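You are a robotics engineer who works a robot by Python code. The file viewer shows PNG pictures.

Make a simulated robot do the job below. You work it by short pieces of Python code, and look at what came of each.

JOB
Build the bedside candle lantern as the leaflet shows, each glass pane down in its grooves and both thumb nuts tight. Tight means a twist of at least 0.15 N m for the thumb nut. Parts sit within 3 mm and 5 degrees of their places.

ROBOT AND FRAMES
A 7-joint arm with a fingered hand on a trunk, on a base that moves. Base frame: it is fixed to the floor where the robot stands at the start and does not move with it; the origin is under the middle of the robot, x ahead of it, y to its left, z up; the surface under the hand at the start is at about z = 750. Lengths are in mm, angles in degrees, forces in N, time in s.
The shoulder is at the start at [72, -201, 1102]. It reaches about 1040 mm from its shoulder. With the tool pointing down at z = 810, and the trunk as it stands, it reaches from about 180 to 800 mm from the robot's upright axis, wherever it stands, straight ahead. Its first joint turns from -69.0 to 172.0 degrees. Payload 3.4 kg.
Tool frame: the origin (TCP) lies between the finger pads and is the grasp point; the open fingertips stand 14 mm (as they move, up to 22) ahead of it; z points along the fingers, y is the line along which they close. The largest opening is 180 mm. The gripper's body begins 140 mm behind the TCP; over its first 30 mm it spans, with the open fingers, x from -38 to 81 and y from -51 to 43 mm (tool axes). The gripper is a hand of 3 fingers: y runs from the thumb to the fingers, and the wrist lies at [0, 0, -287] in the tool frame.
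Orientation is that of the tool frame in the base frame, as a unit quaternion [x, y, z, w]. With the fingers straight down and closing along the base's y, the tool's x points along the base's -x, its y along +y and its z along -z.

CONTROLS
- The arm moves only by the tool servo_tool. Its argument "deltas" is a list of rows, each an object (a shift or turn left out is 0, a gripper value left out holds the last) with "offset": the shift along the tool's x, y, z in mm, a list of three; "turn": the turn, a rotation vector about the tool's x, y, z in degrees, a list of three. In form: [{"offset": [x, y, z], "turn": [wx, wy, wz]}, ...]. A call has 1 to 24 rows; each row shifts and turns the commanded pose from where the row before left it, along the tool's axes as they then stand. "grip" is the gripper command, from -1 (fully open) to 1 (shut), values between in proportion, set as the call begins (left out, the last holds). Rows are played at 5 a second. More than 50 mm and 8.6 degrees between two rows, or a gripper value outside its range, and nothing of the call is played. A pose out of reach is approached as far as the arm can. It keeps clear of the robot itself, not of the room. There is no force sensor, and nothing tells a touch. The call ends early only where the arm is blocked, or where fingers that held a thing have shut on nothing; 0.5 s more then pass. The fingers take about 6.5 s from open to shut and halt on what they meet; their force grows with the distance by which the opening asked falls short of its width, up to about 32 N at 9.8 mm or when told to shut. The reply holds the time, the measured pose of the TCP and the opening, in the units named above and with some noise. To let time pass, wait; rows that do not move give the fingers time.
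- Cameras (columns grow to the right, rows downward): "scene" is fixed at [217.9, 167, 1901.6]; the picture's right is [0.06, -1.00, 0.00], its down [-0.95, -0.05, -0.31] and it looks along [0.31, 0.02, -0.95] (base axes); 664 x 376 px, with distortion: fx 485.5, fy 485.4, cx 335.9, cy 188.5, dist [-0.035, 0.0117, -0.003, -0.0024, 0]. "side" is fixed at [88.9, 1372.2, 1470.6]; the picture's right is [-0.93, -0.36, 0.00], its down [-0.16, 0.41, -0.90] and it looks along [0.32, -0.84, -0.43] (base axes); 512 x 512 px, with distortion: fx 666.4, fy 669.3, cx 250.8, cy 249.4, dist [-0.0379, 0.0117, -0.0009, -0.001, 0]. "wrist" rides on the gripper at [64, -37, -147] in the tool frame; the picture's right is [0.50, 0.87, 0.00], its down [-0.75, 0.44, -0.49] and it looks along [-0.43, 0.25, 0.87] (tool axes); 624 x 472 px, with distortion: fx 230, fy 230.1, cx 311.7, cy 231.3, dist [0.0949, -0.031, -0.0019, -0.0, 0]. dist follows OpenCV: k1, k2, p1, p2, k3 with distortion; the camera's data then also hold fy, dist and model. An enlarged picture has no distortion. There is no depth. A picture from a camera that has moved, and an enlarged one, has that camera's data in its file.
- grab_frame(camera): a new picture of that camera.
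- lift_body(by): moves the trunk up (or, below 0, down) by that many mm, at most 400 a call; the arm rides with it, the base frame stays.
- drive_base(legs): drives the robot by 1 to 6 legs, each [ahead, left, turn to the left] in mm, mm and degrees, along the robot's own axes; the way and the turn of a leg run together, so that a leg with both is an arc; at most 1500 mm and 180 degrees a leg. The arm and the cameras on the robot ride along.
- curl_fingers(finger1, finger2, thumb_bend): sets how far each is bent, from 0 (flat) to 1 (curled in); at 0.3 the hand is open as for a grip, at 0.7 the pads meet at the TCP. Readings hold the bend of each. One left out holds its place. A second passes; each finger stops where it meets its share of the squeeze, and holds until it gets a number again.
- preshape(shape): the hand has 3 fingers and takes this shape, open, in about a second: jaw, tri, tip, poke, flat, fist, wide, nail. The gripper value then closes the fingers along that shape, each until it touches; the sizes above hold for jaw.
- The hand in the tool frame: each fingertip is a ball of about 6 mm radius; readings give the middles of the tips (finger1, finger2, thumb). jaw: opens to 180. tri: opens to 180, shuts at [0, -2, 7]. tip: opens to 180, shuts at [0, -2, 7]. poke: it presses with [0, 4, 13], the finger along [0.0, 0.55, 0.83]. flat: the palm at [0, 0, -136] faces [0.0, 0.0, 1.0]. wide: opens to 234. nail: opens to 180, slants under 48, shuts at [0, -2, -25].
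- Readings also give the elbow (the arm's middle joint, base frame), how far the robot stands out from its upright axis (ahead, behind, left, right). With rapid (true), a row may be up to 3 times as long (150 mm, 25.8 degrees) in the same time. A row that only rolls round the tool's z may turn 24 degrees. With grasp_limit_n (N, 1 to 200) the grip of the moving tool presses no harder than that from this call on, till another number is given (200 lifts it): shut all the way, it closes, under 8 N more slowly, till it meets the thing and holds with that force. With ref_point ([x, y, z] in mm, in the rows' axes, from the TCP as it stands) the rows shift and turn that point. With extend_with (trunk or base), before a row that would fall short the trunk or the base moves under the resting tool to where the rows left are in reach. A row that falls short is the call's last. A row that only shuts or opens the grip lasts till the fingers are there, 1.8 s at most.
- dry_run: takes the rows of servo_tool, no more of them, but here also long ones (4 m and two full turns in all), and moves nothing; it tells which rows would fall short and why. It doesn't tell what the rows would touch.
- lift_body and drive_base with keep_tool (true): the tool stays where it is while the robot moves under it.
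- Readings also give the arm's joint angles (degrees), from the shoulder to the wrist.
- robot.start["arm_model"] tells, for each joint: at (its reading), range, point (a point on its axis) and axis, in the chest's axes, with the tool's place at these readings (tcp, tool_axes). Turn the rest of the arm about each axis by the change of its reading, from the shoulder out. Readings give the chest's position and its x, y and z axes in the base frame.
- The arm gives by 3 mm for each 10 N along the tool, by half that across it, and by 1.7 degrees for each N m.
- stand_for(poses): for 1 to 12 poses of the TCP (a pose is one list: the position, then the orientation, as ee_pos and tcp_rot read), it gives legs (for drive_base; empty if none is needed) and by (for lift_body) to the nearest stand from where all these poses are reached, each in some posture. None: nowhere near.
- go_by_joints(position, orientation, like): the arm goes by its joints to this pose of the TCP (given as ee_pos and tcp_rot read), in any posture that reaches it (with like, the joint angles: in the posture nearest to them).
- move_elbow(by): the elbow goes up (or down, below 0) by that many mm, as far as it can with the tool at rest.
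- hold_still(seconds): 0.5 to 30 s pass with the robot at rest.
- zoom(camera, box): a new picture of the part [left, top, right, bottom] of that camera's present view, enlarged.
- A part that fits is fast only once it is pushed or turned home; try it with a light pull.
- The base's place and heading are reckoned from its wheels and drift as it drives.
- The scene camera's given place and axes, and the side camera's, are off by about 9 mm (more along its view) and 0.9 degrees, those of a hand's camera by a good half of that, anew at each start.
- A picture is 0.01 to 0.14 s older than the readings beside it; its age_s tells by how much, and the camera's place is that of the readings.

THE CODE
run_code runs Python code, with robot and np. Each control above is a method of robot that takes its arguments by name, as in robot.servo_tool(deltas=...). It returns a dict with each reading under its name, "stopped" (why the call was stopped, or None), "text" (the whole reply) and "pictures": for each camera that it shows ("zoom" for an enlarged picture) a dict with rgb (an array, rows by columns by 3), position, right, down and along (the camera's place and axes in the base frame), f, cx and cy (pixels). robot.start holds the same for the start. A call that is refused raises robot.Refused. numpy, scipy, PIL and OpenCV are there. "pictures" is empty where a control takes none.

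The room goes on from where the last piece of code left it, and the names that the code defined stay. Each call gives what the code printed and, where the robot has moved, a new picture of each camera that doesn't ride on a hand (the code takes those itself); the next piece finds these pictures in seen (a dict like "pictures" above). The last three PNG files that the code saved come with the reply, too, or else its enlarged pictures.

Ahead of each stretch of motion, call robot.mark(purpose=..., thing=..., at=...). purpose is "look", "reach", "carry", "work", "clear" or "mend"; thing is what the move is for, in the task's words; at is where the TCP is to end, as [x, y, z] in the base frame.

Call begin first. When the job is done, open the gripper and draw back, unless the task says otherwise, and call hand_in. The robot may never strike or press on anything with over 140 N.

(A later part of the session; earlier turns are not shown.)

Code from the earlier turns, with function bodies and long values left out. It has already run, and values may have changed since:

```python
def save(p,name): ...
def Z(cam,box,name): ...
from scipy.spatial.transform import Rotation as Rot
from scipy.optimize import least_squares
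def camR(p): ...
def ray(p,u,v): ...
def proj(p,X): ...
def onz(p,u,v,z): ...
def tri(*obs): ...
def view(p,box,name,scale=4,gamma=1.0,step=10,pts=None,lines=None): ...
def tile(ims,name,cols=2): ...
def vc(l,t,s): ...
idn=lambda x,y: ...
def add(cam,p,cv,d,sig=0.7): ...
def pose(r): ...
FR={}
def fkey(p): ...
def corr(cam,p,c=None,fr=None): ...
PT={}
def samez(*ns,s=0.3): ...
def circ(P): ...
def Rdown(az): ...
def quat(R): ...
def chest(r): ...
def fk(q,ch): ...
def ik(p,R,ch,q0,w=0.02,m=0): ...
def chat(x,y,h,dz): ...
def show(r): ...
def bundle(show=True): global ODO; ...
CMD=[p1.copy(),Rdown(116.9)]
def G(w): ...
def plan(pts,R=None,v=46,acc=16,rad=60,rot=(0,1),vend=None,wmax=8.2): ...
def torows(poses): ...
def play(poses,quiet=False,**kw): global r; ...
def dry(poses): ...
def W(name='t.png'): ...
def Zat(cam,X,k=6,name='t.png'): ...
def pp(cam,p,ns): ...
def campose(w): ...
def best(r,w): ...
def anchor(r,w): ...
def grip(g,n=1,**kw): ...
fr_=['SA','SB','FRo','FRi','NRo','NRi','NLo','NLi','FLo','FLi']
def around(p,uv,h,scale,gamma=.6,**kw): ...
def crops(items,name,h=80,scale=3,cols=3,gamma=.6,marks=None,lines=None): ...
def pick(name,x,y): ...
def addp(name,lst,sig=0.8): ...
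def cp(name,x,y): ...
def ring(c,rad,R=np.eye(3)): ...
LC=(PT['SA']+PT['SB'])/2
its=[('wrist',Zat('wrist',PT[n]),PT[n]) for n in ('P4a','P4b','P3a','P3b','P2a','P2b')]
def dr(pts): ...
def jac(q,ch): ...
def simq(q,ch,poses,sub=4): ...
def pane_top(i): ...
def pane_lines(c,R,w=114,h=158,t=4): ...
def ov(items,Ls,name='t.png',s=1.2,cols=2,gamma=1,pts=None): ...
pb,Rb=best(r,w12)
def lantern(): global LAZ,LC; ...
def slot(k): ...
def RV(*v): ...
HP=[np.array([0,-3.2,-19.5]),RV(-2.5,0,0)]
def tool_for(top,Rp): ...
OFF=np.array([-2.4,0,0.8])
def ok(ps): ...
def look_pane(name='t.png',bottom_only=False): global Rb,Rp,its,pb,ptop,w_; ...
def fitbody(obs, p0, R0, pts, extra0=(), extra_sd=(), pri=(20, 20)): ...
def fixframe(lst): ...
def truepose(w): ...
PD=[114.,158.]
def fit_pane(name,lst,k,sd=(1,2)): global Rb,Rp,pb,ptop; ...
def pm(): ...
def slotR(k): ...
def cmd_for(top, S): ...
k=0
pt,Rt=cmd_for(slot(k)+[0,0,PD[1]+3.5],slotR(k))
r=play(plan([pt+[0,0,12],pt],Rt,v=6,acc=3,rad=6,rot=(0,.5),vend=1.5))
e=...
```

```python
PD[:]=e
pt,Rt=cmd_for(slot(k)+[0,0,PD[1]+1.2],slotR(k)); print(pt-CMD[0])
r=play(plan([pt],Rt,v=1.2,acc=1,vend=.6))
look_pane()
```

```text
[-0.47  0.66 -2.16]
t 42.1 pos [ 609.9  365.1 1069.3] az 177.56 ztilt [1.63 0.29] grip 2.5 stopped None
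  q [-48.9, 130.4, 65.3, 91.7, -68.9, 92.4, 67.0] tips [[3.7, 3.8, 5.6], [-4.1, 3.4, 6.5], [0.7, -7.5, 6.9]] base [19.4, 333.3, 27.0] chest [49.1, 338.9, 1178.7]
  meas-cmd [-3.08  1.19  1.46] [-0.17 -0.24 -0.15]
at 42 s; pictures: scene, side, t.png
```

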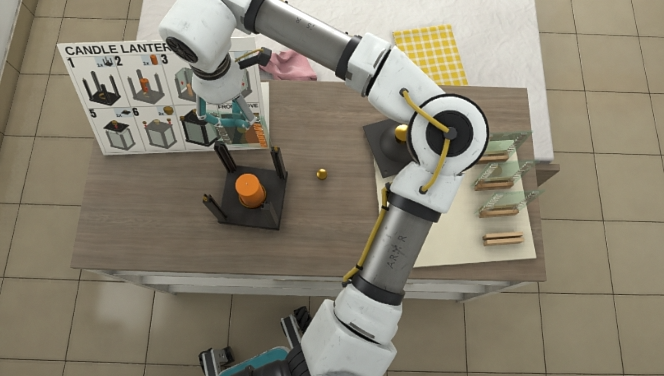

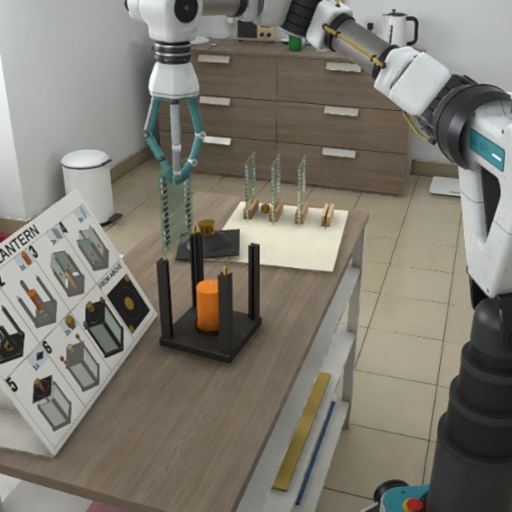

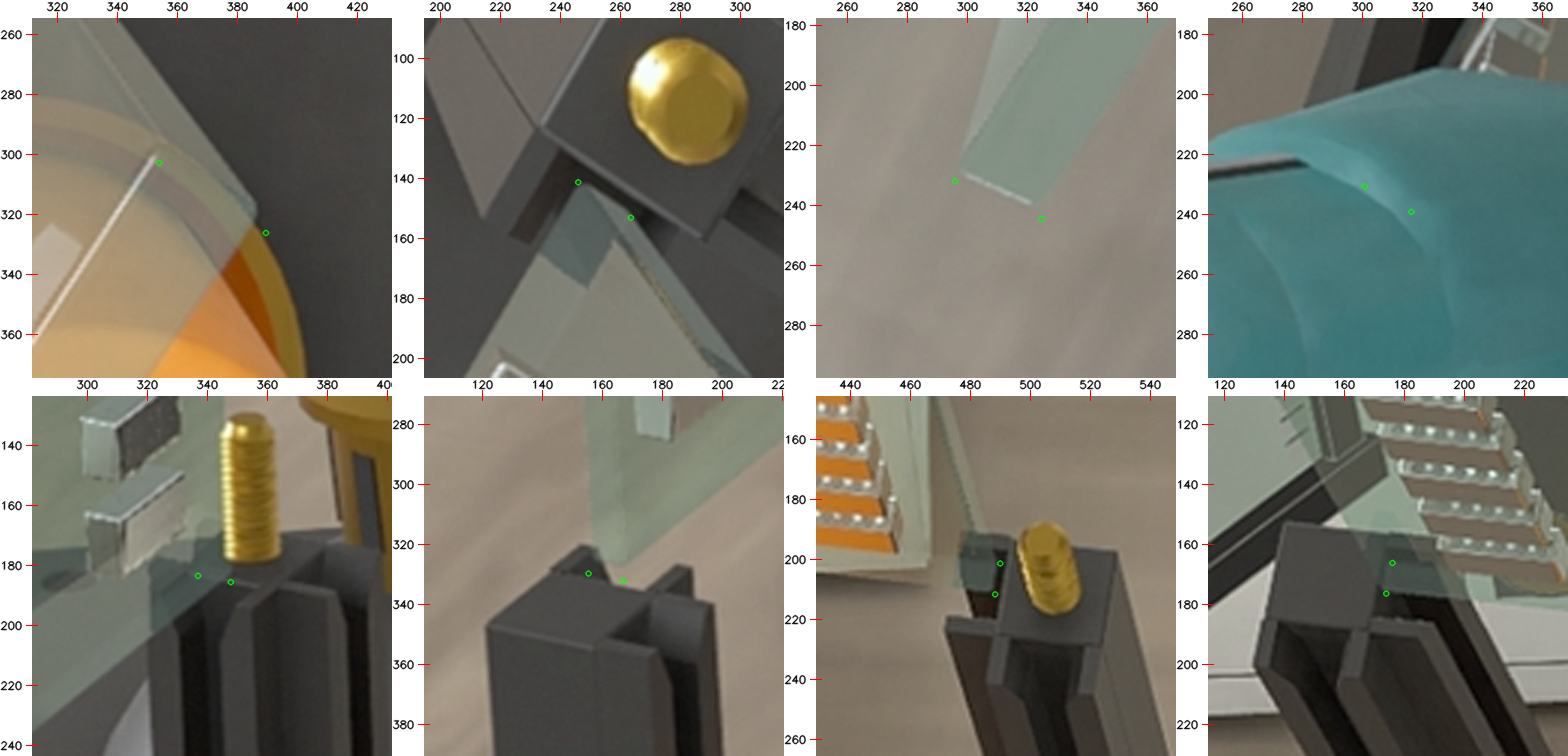

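```python
fixframe([(PT['SA'],pick('t.png',699,111)),(PT['FRi'],pick('t.png',704,241))])
e=fit_pane('t.png',[((1,-1,0),160,148),((1,1,0),259,212),((1,-1,1),585,180),((-1,-1,0),958,172),((-1,1,0),1037,206),((-1,-1,1),593,560),((-1,1,1),626,566),((1,1,1),996,592),((-1,1,1),1388,591)],0,sd=(.3,.5))
r=play(plan([CMD[0]+[0,.2,-25]],v=6,acc=2,vend=2))
look_pane()
```

```text
frame [ 0.02  0.12  0.04 -0.01 -0.    0.  ] res [ 0.2 -0.3 -0.2  0.4]
res [-1.3 -1.   1.4  1.1 -0.1 -0.3 -1.3 -0.8  1.2  0.6 -0.2 -0.2  0.4  0.2 -0.2 -0.1 -0.6  0.2] extra [113.85 156.64] sd [0.08 0.13 0.24 0.06 0.06 0.06 0.2  0.33]
in hand [ -0.76  -3.44 -18.95] [-1.55  0.54  1.  ] | vs slot rot [-0.05  0.12 -0.09]
bottom mid [ 0.41 -0.37 -1.52] ends [57.41 -0.46 -1.63] [-56.59  -0.29  -1.4 ] top [   0.09   -0.5  -158.15]
t 43.9 pos [ 611.7  363.8 1043.1] az 177.56 ztilt [1.63 0.29] grip 2.5 stopped None
  q [-47.8, 130.3, 60.8, 93.5, -68.6, 88.4, 67.0] tips [[4.6, 5.1, 6.8], [-4.1, 3.4, 6.5], [0.7, -7.5, 6.9]] base [19.4, 333.3, 27.0] chest [49.5, 339.6, 1176.4]
  meas-cmd [-1.28 -0.31  0.26] [-0.17 -0.24 -0.15]
at 44 s; pictures: scene, side, t.png
```

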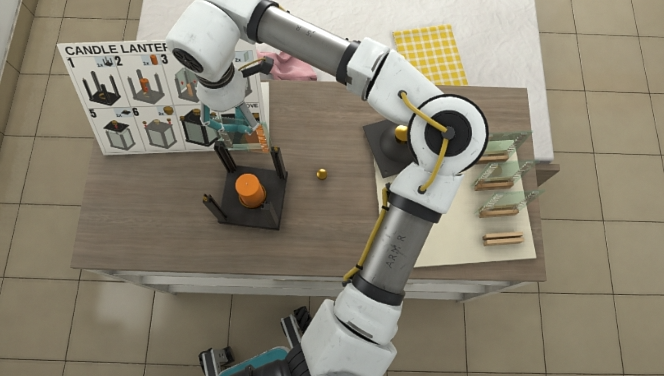

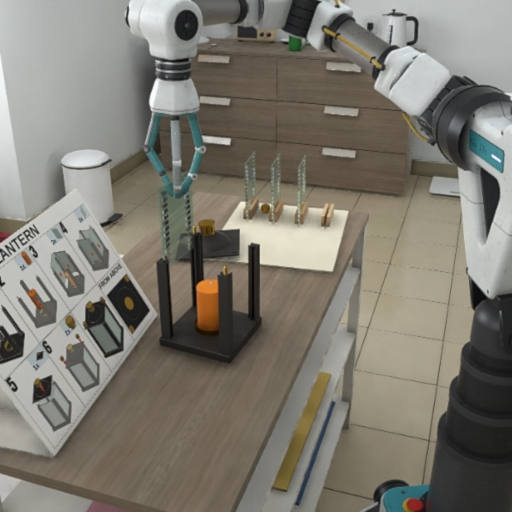

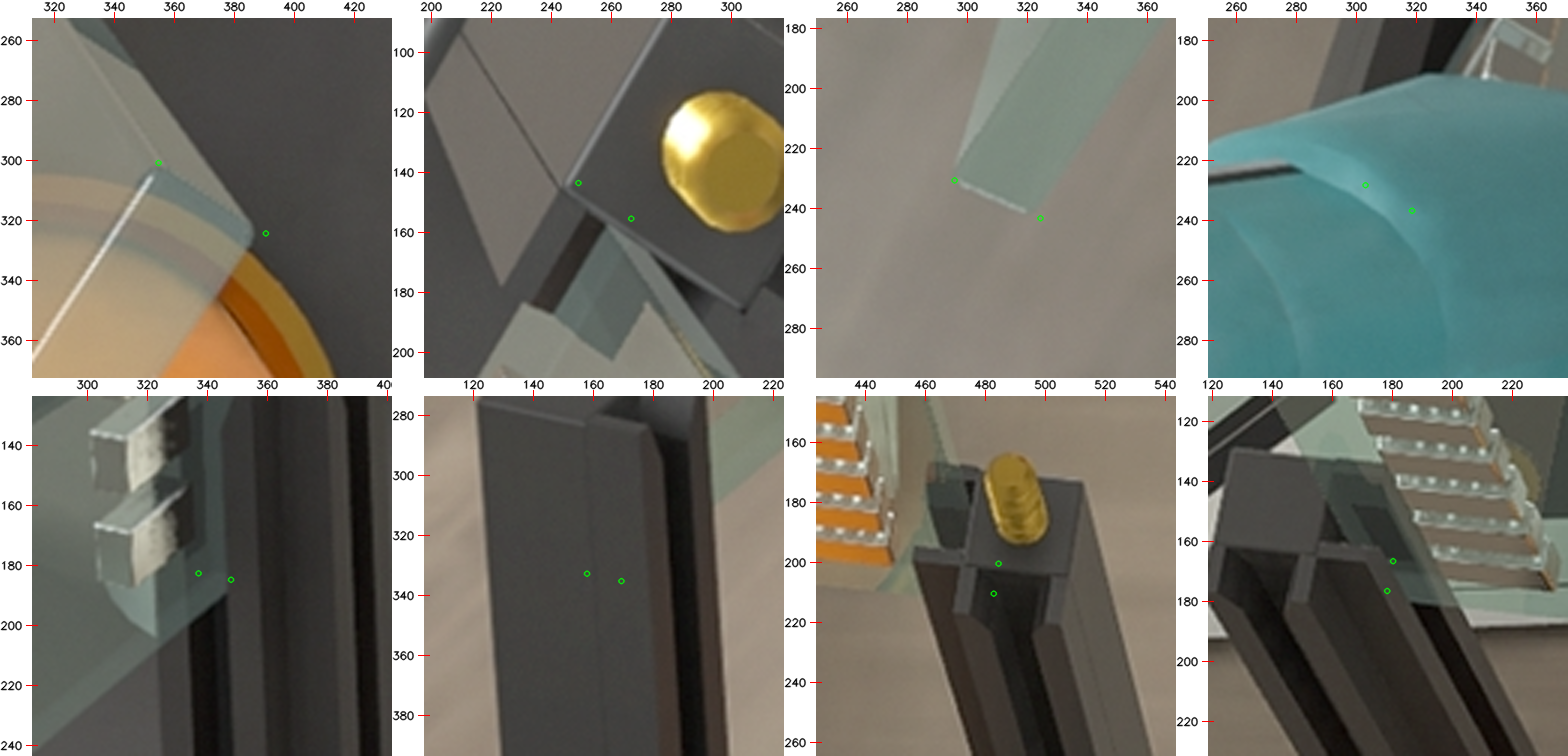

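```python
print(pb,slotR(k).T@(ptop-slot(k)))
dxy=(slot(k)-ptop)*[1,1,0]; dz=769+PD[1]-ptop[2]; print(dxy,dz)
r=play(plan([CMD[0]+.8*dxy+[0,0,-25],CMD[0]+.8*dxy+[0,0,dz]],v=12,acc=3,vend=1.5,rad=10))
def chk(k):
    global w_,pb,Rb,ptop,Rp
    w_=W('t.png'); pb,Rb=best(r,w_); ptop,Rp=pb+Rb@HP[0],Rb@HP[1]; print(pb,'top vs slot',slotR(k).T@(ptop-slot(k)))
    ov([('wrist',Zat('wrist',slot(k),2)),('side',Zat('side',LC-[0,0,80],3.6)),('scene',Zat('scene',LC-[0,0,80],3.6))],[],pts=[PT[n] for n in fr_]+[slot(k)+slotR(k)@[57*x,0,z] for x in (-1,1) for z in (4,)],gamma=.75)
chk(0)
```

```text
[ 611.84  363.59 1042.99] [   0.78   -2.11 -132.  ]
[-2.06  0.91 -0.  ] -136.39299552662055
t 47.8 pos [610.5 363.3 907.3] az 177.56 ztilt [1.63 0.29] grip 2.9 stopped None
  q [-53.5, 131.6, 48.4, 98.3, -72.9, 70.4, 69.2] tips [[2.9, 3.7, 5.7], [-4.1, 3.4, 6.5], [0.7, -7.5, 6.9]] base [19.4, 333.3, 27.0] chest [50.0, 338.8, 1178.9]
  meas-cmd [-0.83 -1.53  0.85] [-0.17 -0.24 -0.15]
[610.34 363.5  908.32] top vs slot [ 0.99 -0.61  2.66]
at 48 s; pictures: scene, side, t.png
```

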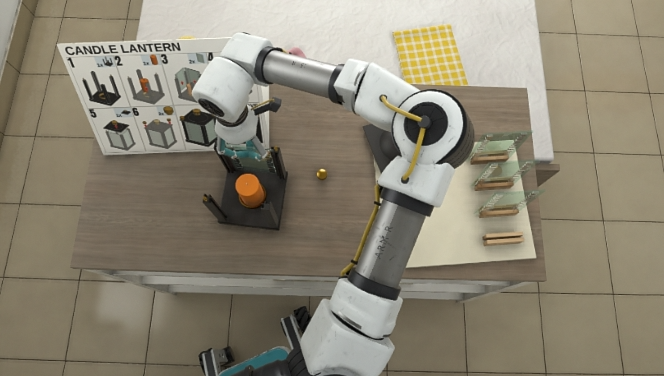

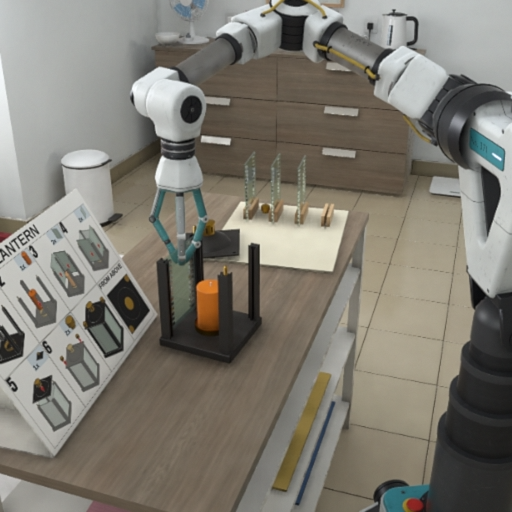

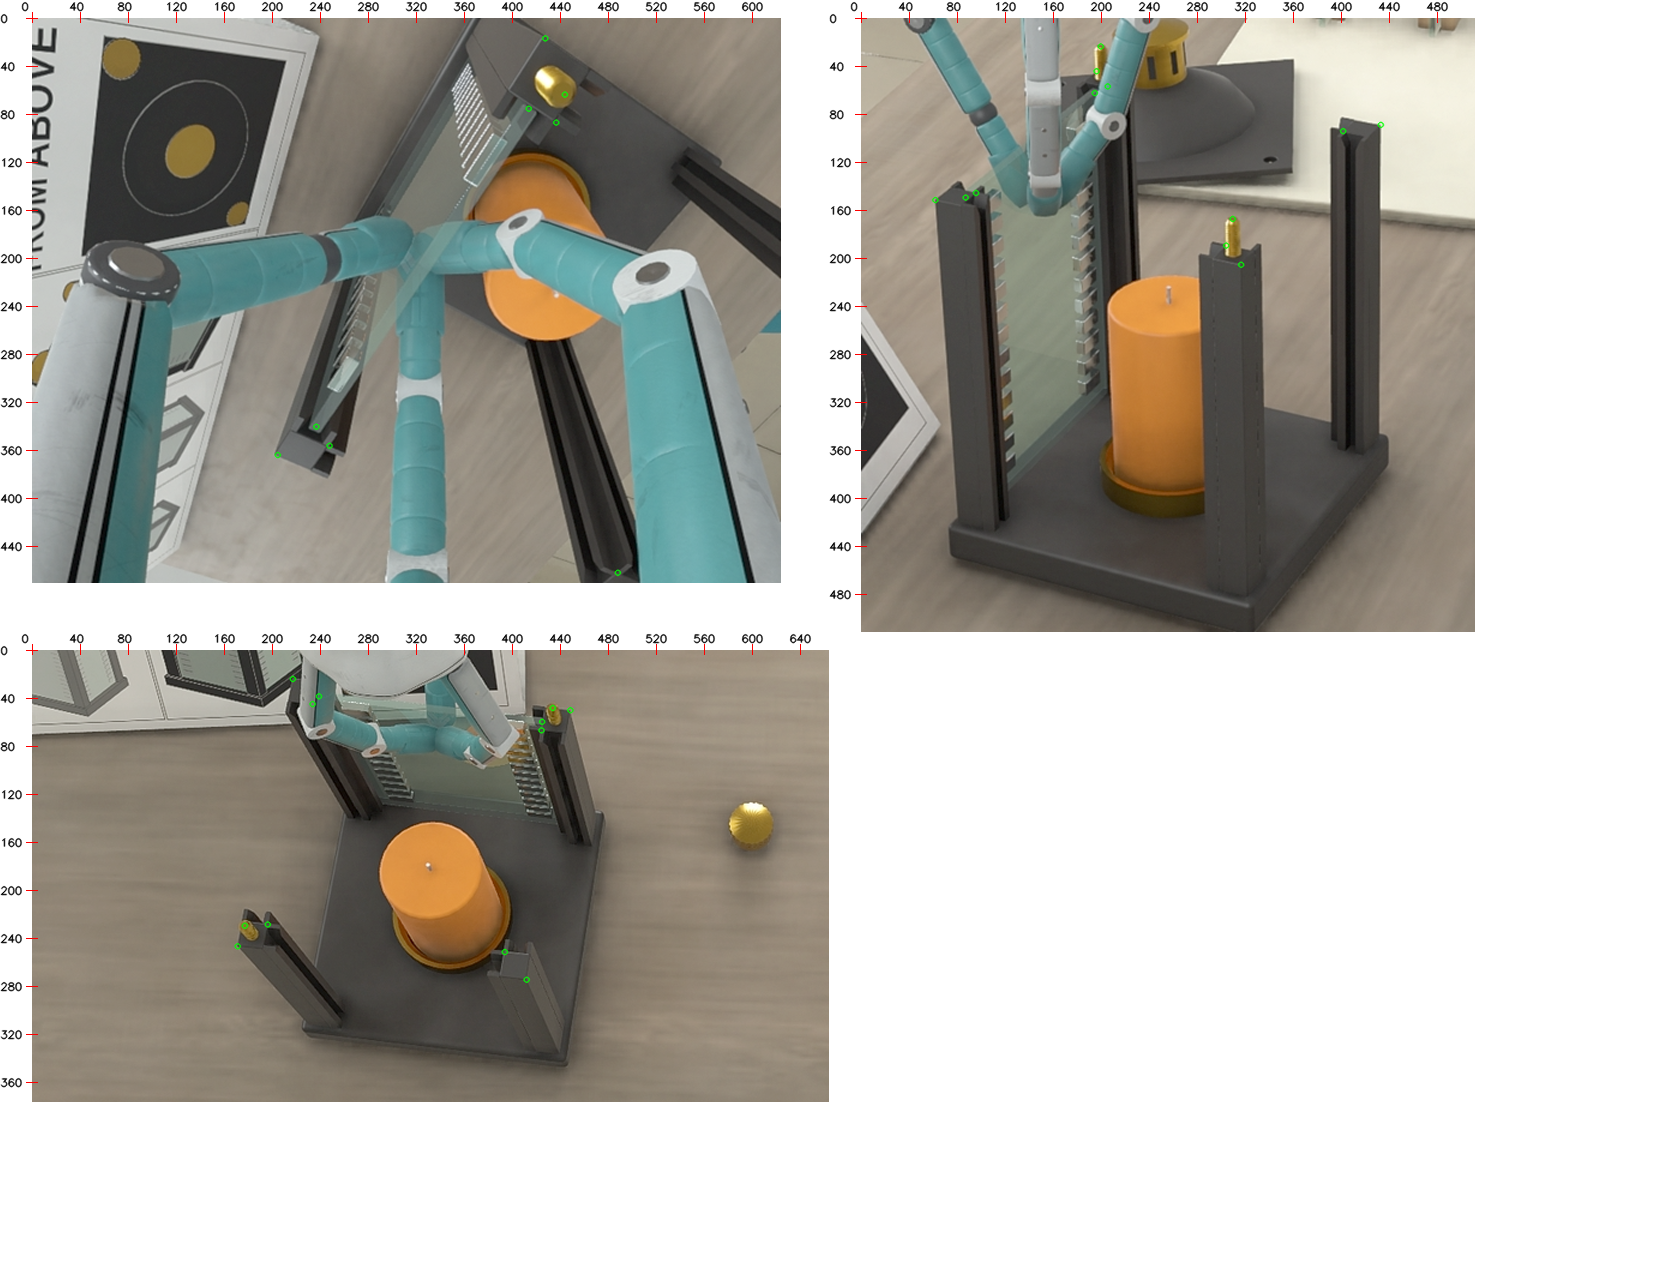

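```python
robot.mark(purpose='work',thing='glass pane',at=(pb-[0,0,2]).tolist())
r=play(plan([CMD[0]+[0,0,-3.5]],v=2,acc=2,vend=1)); print(best(r,W())[0])
robot.mark(purpose='clear',thing='glass pane',at=(pb+[0,0,70]).tolist())
r=grip(G(24))
chk(0)
c,az=pane_top(3); R=Rdown(az); tg=c+3.2*R[:,1]
h=[(CMD[0]+[0,0,80],177),([tg[0],tg[1],975],az),(tg+[0,0,-16],az),(tg+[0,0,25],az)]
dr(h+[([550,-120,950],az),([550,40,965],200),([552,170,1120],230),([552,433,1116],266),([552,433,907],266)])
dr(h+[([552,170,1120],230),([552,433,1116],266),([552,433,907],266)]);
```

```text
t 48.9 pos [610.3 363.9 907.3] az 177.56 ztilt [1.23 0.54] grip 3.2 stopped None
  q [-53.8, 131.6, 48.4, 97.8, -72.5, 70.3, 68.5] tips [[4.1, 5.1, 6.3], [-4.1, 3.4, 6.5], [-0.2, -7.2, 6.2]] base [19.4, 333.3, 26.9] chest [47.7, 339.2, 1179.9]
  meas-cmd [-1.03 -0.93  4.35] [ 0.08  0.16 -0.15]
[610.23 363.51 907.36]
t 50.3 pos [610.  365.  902.4] az 177.56 ztilt [1.14 0.46] grip 23.9 stopped None
  q [-54.0, 131.7, 48.3, 97.9, -72.6, 70.1, 68.7] tips [[15.6, 8.9, 7.2], [-15.3, 9.3, 6.9], [-0.3, -18.3, 6.6]] base [19.4, 333.3, 27.0] chest [48.6, 339.1, 1180.3]
  meas-cmd [-1.33  0.17 -0.55] [-0.    0.25 -0.15]
[610.13 364.3  903.61] top vs slot [ 0.2 -0.5  7.4]
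every row is in reach
would fall short: row 5, 6 (row 5: joint 1, 6 at its end (1 is at the shoulder); short by 243.0 mm and 24.0 degrees; another posture of the arm reaches the last pose; with extend_with the robot looks for a place from which the rows are in reach)
at 50 s; pictures: scene, side, t.png
```

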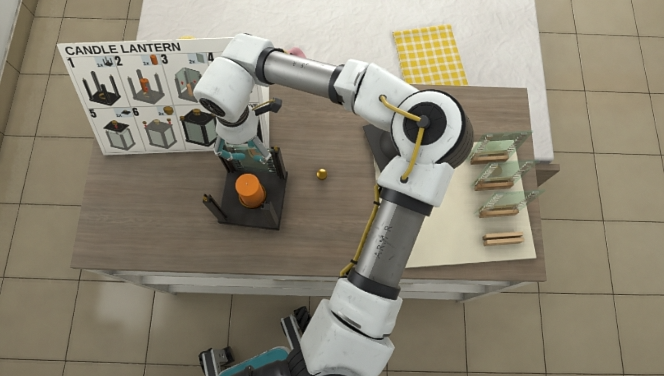

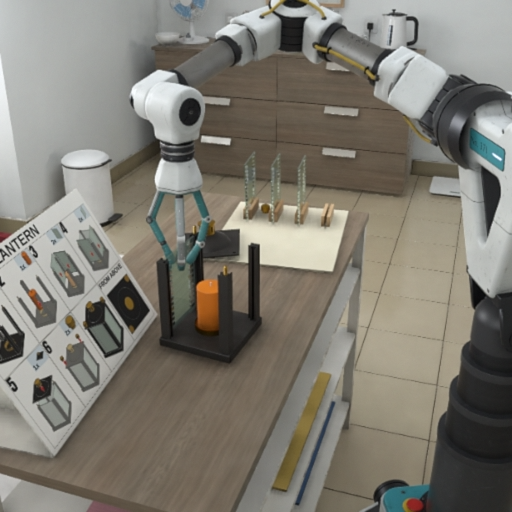

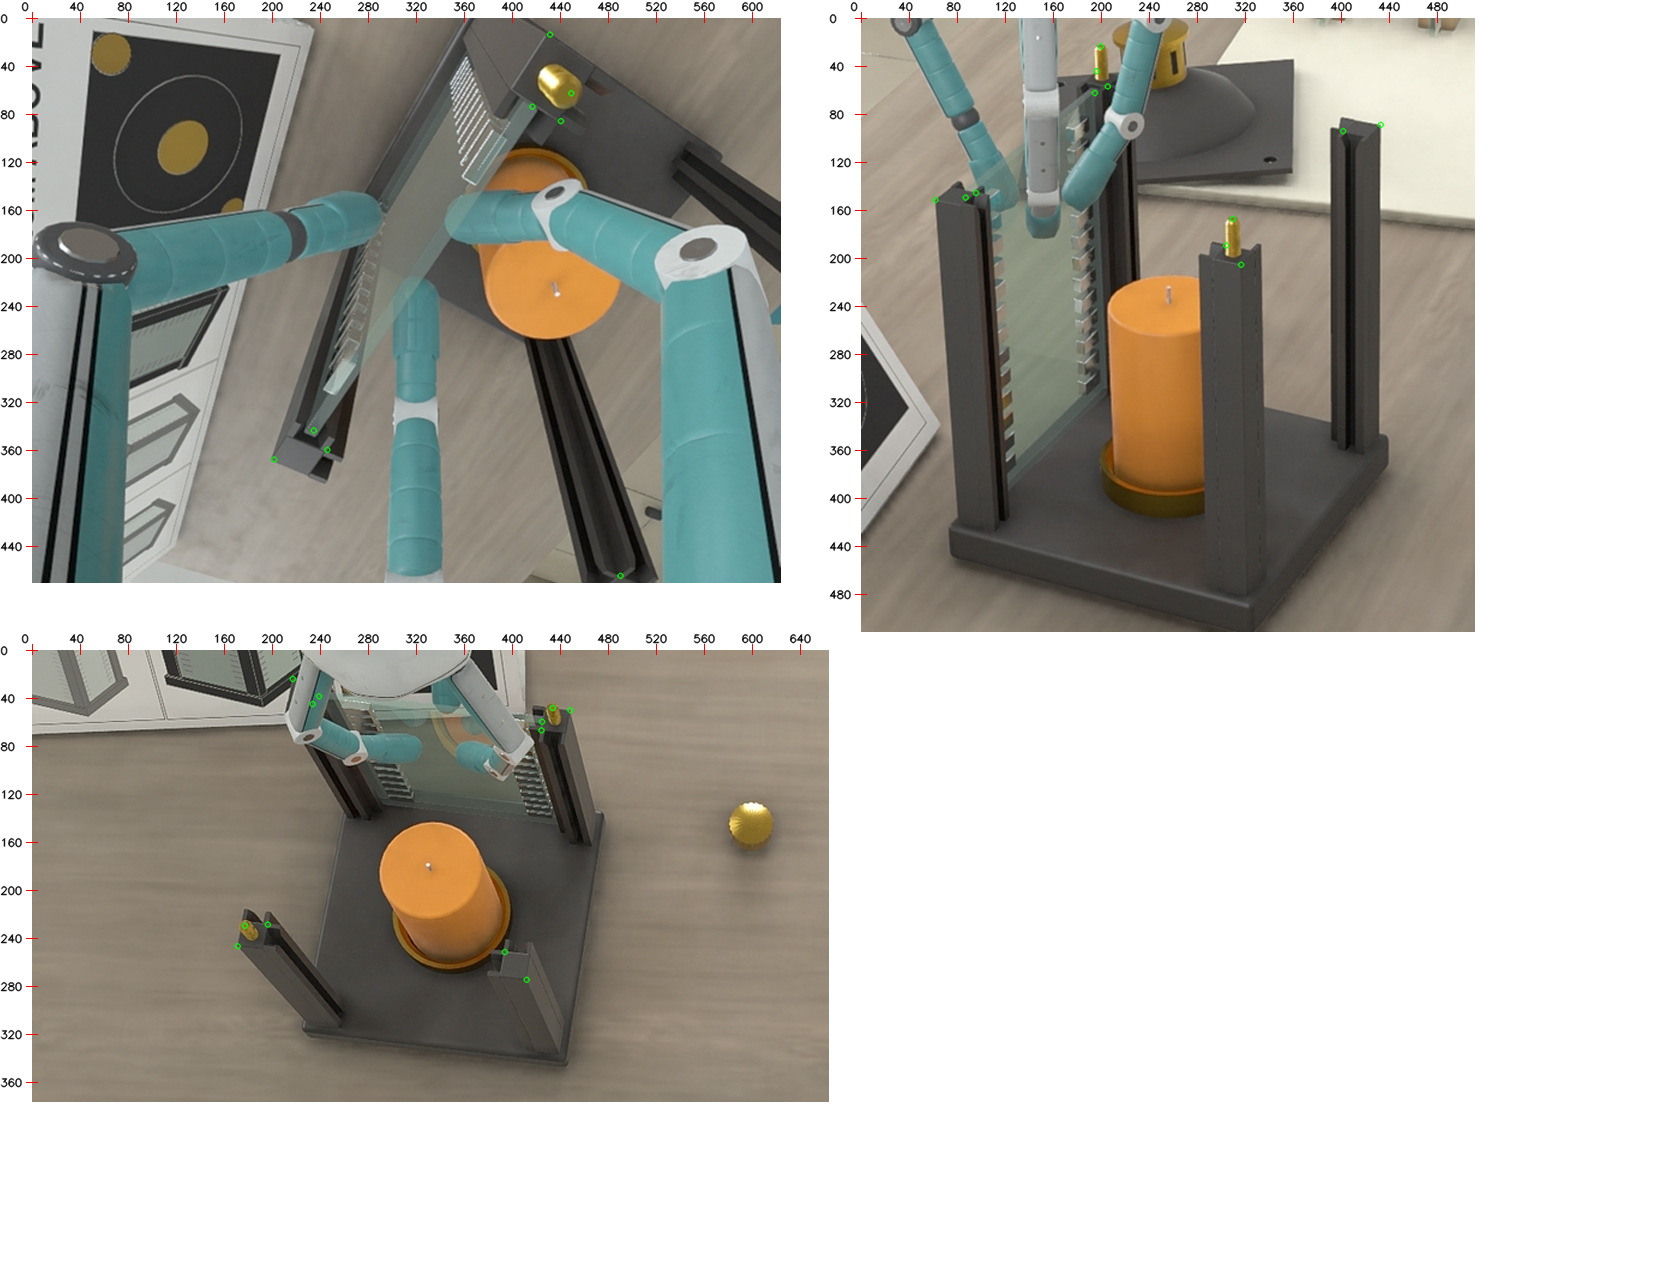

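```python
def reach_pane(i,z=978):
    global c,az,R,tg,w_,pb,Rb
    c,az=pane_top(i); R=Rdown(az); tg=c+3.2*R[:,1]+[0,0,-17]; t=tg-OFF+1.0*R[:,1]
    robot.mark(purpose='reach',thing='glass pane',at=tg.tolist())
    ps=plan([[CMD[0][0],CMD[0][1],992],[t[0],t[1],z],t],R,rad=[40,38],rot=(.15,.8),acc=9,vend=4); print(len(ps))
    assert len(ps)<=24 and ok(ps)
    play(ps,grip=G(34)); w_=W(); pb,Rb=best(r,w_); print('err in tool',R.T@(pb-tg))
    ov([('wrist',Zat('wrist',c,2.5)),('side',Zat('side',c+[0,0,-60],5)),('wrist',w_)],pane_lines(c,R))
reach_pane(3)
```

```text
22
t 56.0 pos [ 545.  -233.8  897.7] az 187.06 ztilt [-0.08 -0.09] grip 34.6 stopped None
  q [-54.1, 62.1, 82.9, 82.9, -107.5, 107.8, -17.1] tips [[20.1, 13.2, 7.9], [-19.6, 12.0, 7.3], [0.1, -22.8, 6.9]] base [19.4, 333.3, 27.0] chest [49.6, 336.4, 1173.3]
  meas-cmd [-1.66 -1.61  0.43] [-0.09  0.08 -0.14]
err in tool [ 1.77  0.85 -0.76]
at 56 s; pictures: scene, side, t.png
```

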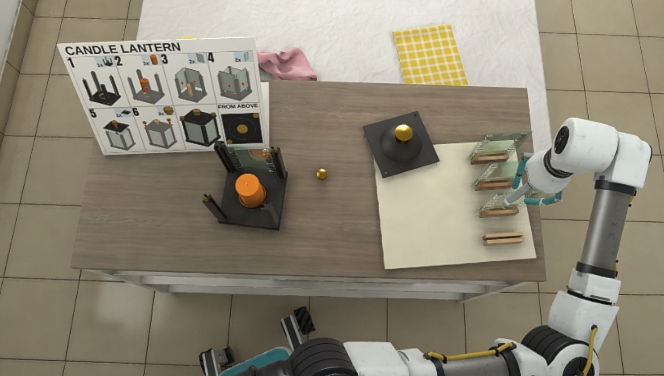

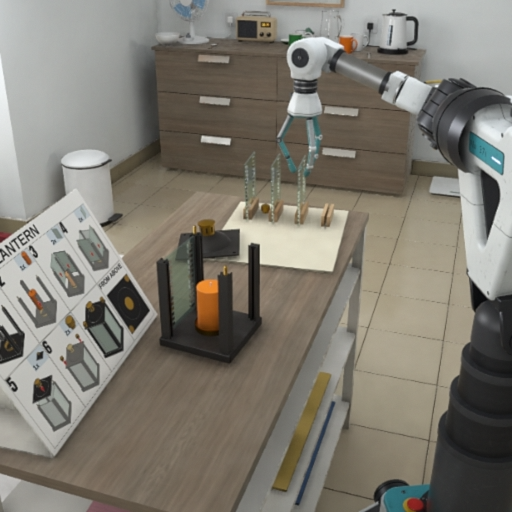

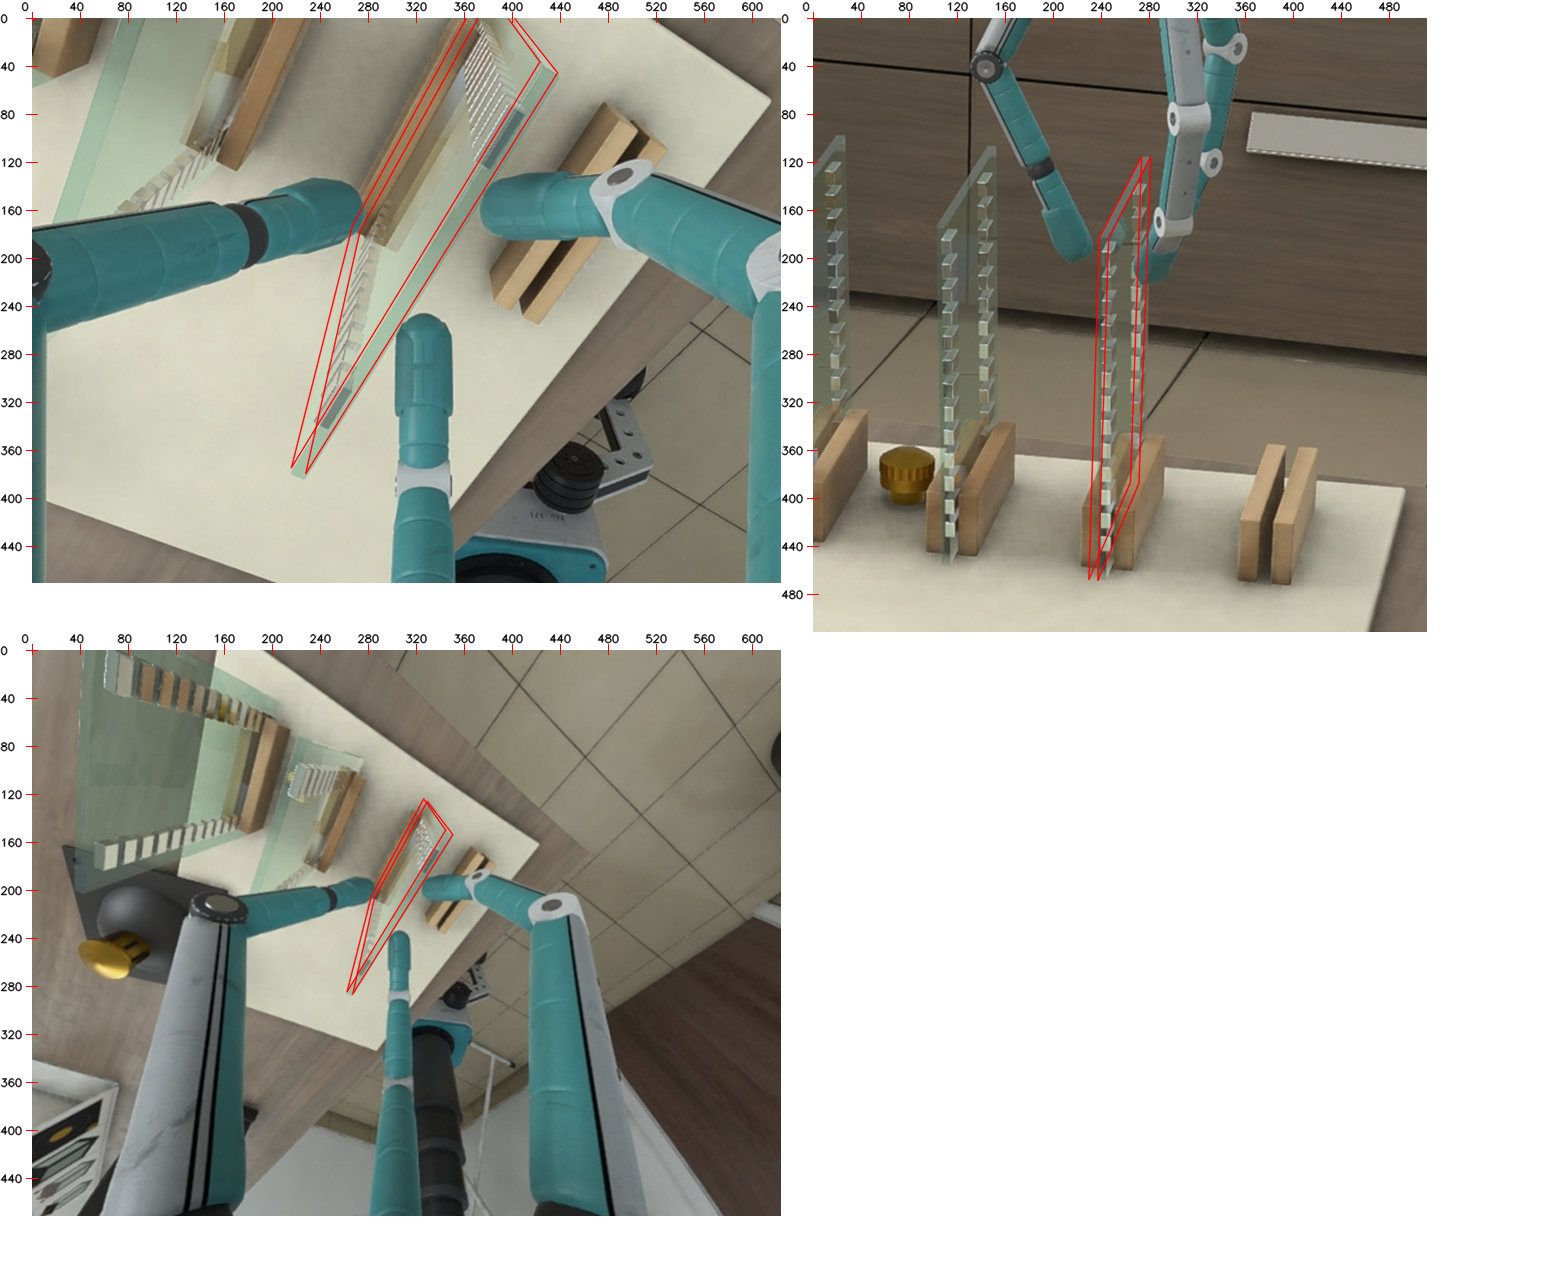

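```python
def take_pane(k,lift=42):
    global w_,pb,Rb
    e=R.T@(pb-tg)-[0,.6,0]; t_=CMD[0]-R@[e[0]*.8,e[1]*.8,0]
    play([(t_,CMD[1])]*5,grip=1,grasp_limit_n=16); assert 0.5<r['grip_width']<6
    g=best(r,W())[0]; HP[:]=[np.array([(R.T@(c-g))[0],-3.3,-(c[2]-g[2])-1]),RV(-1.5,0,0)]
    robot.mark(purpose='carry',thing='glass pane',at=(slot(k)-[0,0,23]).tolist())
    play(plan([CMD[0]+[1,0,lift]],v=14,acc=5,vend=5))
    w_=W(); pb,Rb=best(r,w_); c2=pb+Rb@HP[0]
    ov([('wrist',Zat('wrist',c2,2.5)),('side',Zat('side',c2+[0,0,-90],5))],pane_lines(c2,Rb@HP[1],*PD))
k=1; take_pane(k)
```

```text
t 57.5 pos [ 543.9 -229.6  899.6] az 187.06 ztilt [-0.08 -0.09] grip 5.1 stopped None
  q [-54.1, 62.0, 82.9, 83.4, -107.4, 107.9, -16.7] tips [[10.5, 5.9, 7.3], [-7.0, 4.8, 7.5], [-0.2, -9.8, 7.8]] base [19.4, 333.3, 27.0] chest [49.6, 336.5, 1173.3]
  meas-cmd [-2.78  1.16  2.33] [-0.09  0.08 -0.14]
t 59.4 pos [ 545.3 -229.1  940.1] az 187.06 ztilt [-0.15 -0.17] grip 5.0 stopped None
  q [-54.5, 64.1, 88.5, 83.1, -107.7, 113.4, -16.6] tips [[4.9, 4.2, 5.9], [-2.1, 4.1, 5.8], [-0.2, -7.1, 6.4]] base [19.4, 333.3, 27.0] chest [49.9, 336.2, 1173.2]
  meas-cmd [-2.38  1.66  0.83] [-0.17  0.15 -0.14]
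at 59 s; pictures: scene, side, t.png
```

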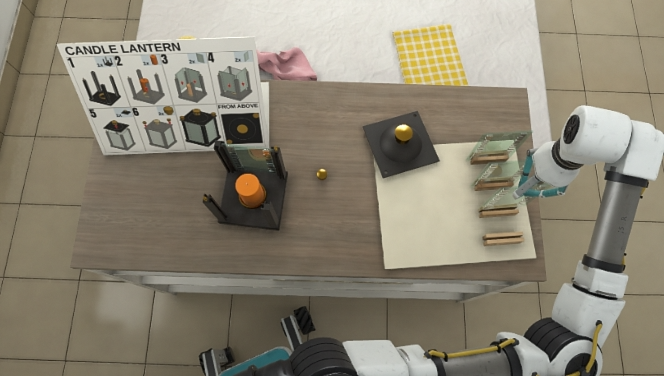

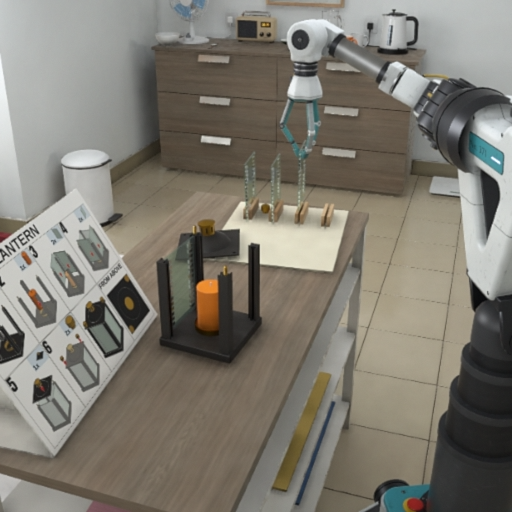

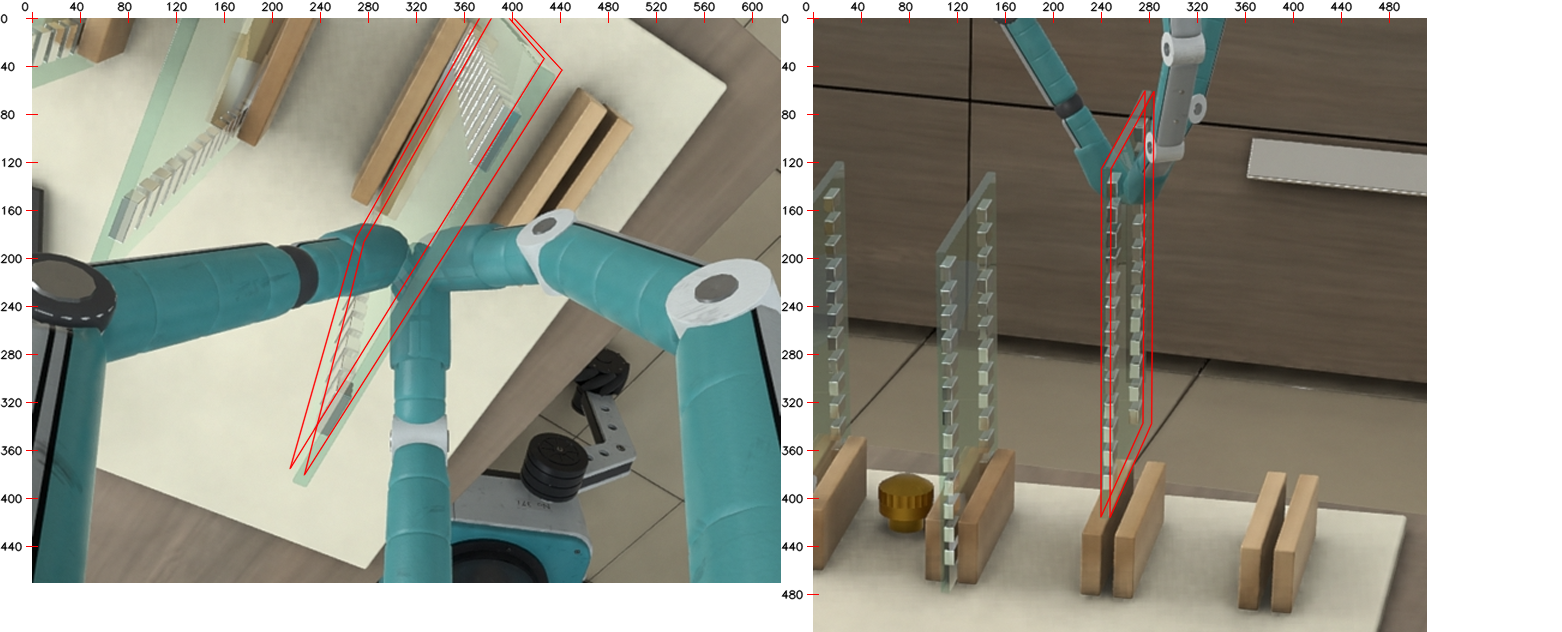

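```python
HP[1]=RV(-1.0,0,-1.5); HP[0][0]=-.5
pt,Rt=tool_for(slot(k)+[0,0,PD[1]+23],slotR(k)); print(pt)
ps=plan([[540,-110,950],[548,40,968],[556,180,1118],[pt[0],pt[1]-30,1114],pt-OFF],Rt,v=40,acc=9,rad=[40,70,50,25],rot=(.25,.92)); print(len(ps))
assert len(ps)<=24 and ok(ps)
r=play(ps)
def look_pane(name='t.png'):
    global w_,pb,Rb,ptop,Rp,its
    w_=W('t.png'); pb,Rb=best(r,w_); ptop,Rp=pb+Rb@HP[0],Rb@HP[1]
    K=lambda x,z: ptop+Rp@[57*x,0,PD[1]*z]
    its=[('wrist',Zat('wrist',[K(1,0),K(1,1)]),K(1,0))]; its.append(('wrist',its[0][1],K(1.05,1)))
    its+=[('wrist',Zat('wrist',K(-1,0)),K(-1,0))]
    d=Zat('side',K(0,1)); s=Zat('scene',K(0,1))
    ref={0:'NRi',1:'SA',2:'SA',3:'FLi'}[k]
    its+=[('wrist',Zat('wrist',PT[ref]),PT[ref]),('side',d,K(1,1)),('side',d,K(-1,1)),('scene',s,K(1,1)),('scene',s,K(-1,1))]
    crops(its,name,h=60,scale=3,cols=4,gamma=.8,marks=pm()+[PT[n] for n in fr_])
look_pane(); save(w_,'a.png'); print(pb)
```

```text
[ 552.62  430.18 1093.57]
23
t 65.2 pos [ 554.9  430.9 1092.4] az 264.84 ztilt [-0.07  1.04] grip 5.2 stopped None
  q [-46.9, 138.2, 69.4, 92.4, -62.7, 93.6, -11.1] tips [[5.0, 4.2, 4.7], [-2.1, 4.1, 5.8], [-0.2, -7.1, 6.4]] base [19.4, 333.3, 27.0] chest [52.8, 341.6, 1164.0]
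  meas-cmd [-0.12  0.72 -0.37] [ 0.04  0.14 -0.13]
[ 554.66  430.21 1093.49]
at 65 s; pictures: scene, side, t.png, a.png
```

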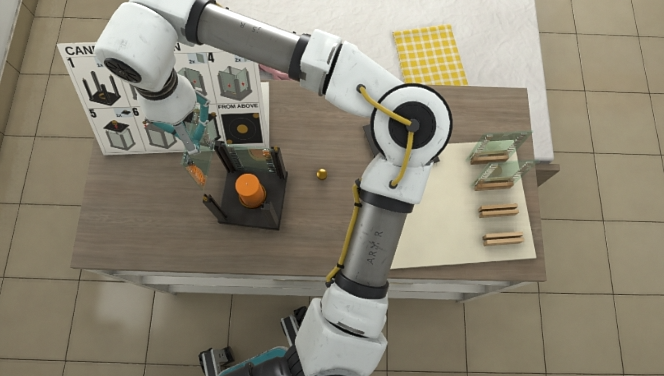

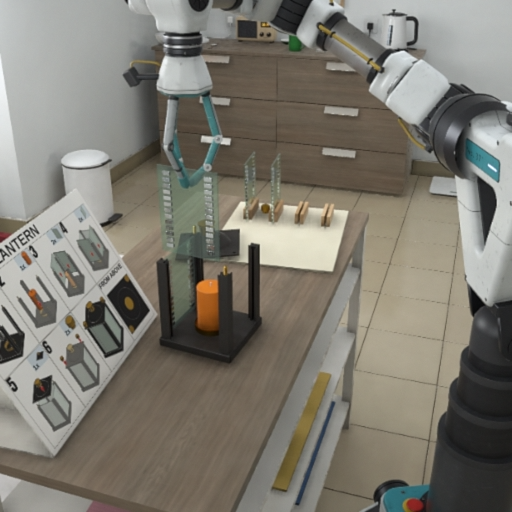

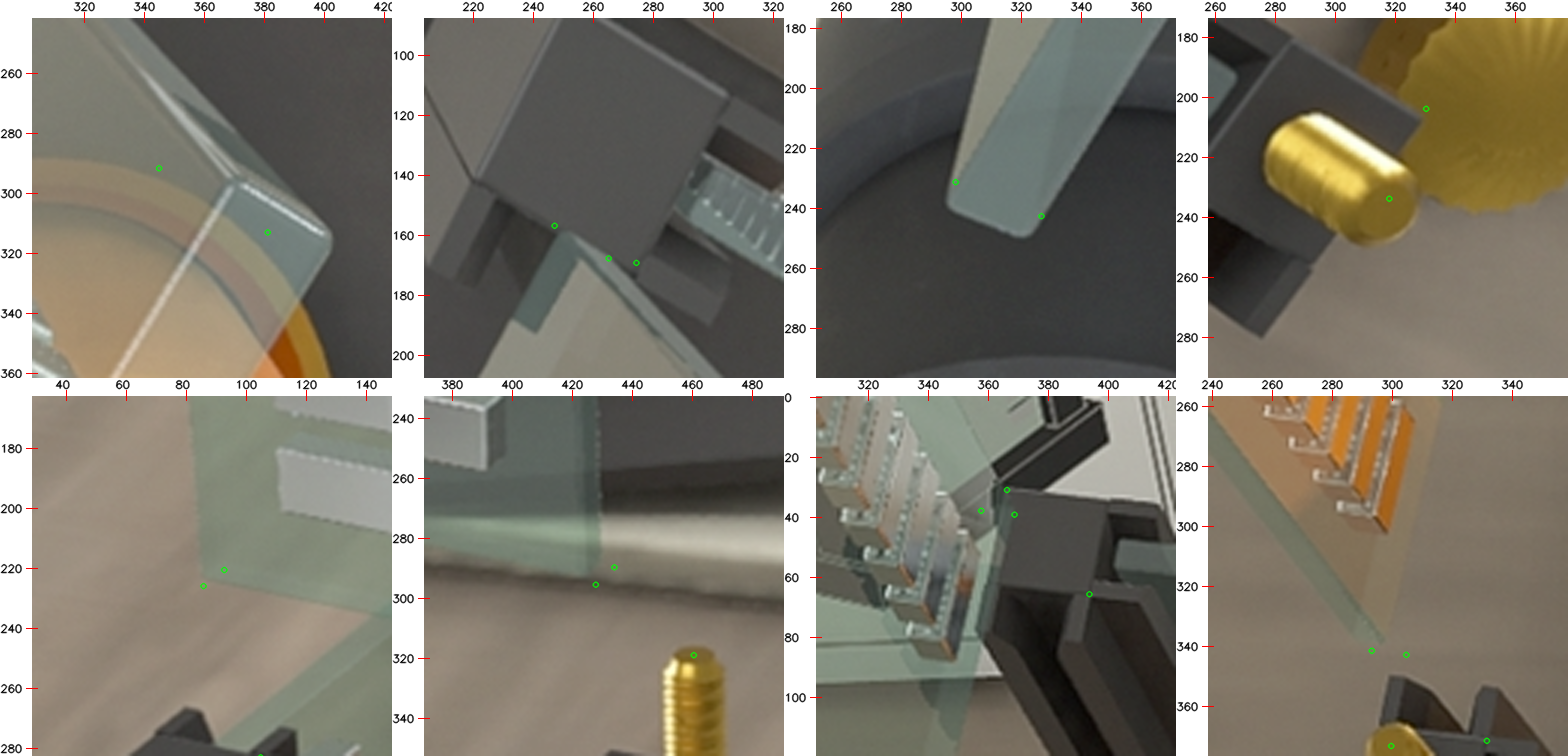

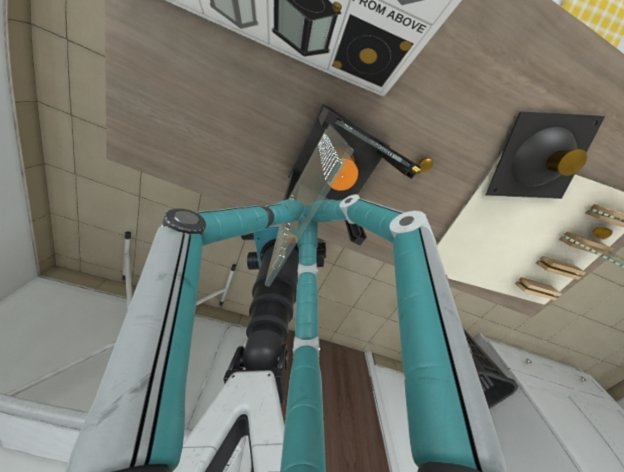

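```python
fixframe([(PT['SA'],pick('t.png',1386,212)),(PT['FRo'],pick('t.png',1422,122)),(PT['FLi'],pick('t.png',636,277))])
e=fit_pane('t.png',[((1,-1,0),236,173),((1,1,0),338,236),((1,-1,1),567,228),((-1,-1,0),944,208),((-1,1,0),1030,242),((1,-1,1),201,576),((-1,-1,1),587,576),((-1,1,1),602,560),((-1,1,1),1390,645)],k,sd=(.3,.5))
def align(h,v=6,via=True):
    pt,Rt=cmd_for(slot(k)+[0,0,PD[1]+h],slotR(k)); d=pt-CMD[0]; print('move',d); assert np.abs(d[:2]).max()<8
    play(plan([pt+[0,0,-d[2]*.6],pt],Rt,v=v,acc=v/2,rad=6,rot=(0,.5),vend=v/4)); look_pane()
align(2.5)
```

```text
frame [ 0.   -0.56 -0.28  0.05  0.01 -0.02] res [-0.  -0.2  0.3 -0.2 -0.2 -0.1]
res [-1.1 -0.6  0.9  0.7 -0.1  1.3  0.1 -0.4  0.3 -0.  -1.3 -0.4 -1.1  0.   0.3 -0.3 -0.2  0.4] extra [114.37 157.38] sd [0.14 0.07 0.25 0.07 0.07 0.06 0.21 0.34]
in hand [  0.65  -2.99 -17.65] [-0.66 -0.37 -0.52] | vs slot rot [ 0.37 -0.5   1.22]
bottom mid [  2.25  -0.8  -24.09] ends [ 59.23   0.41 -23.59] [-54.74  -2.01 -24.59] top [   3.6     0.24 -181.46]
move [ -3.38   0.32 -22.31]
t 66.7 pos [ 550.1  432.1 1070.4] az 266.33 ztilt [0.25 0.68] grip 5.2 stopped None
  q [-47.8, 138.0, 68.3, 94.9, -63.9, 91.2, -11.1] tips [[5.0, 4.2, 4.7], [-2.1, 4.1, 5.8], [-0.2, -7.1, 6.4]] base [19.4, 333.3, 27.0] chest [52.9, 341.6, 1164.0]
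  meas-cmd [-1.54  1.6  -0.06] [0.08 0.28 0.13]
at 67 s; pictures: scene, side, t.png
```

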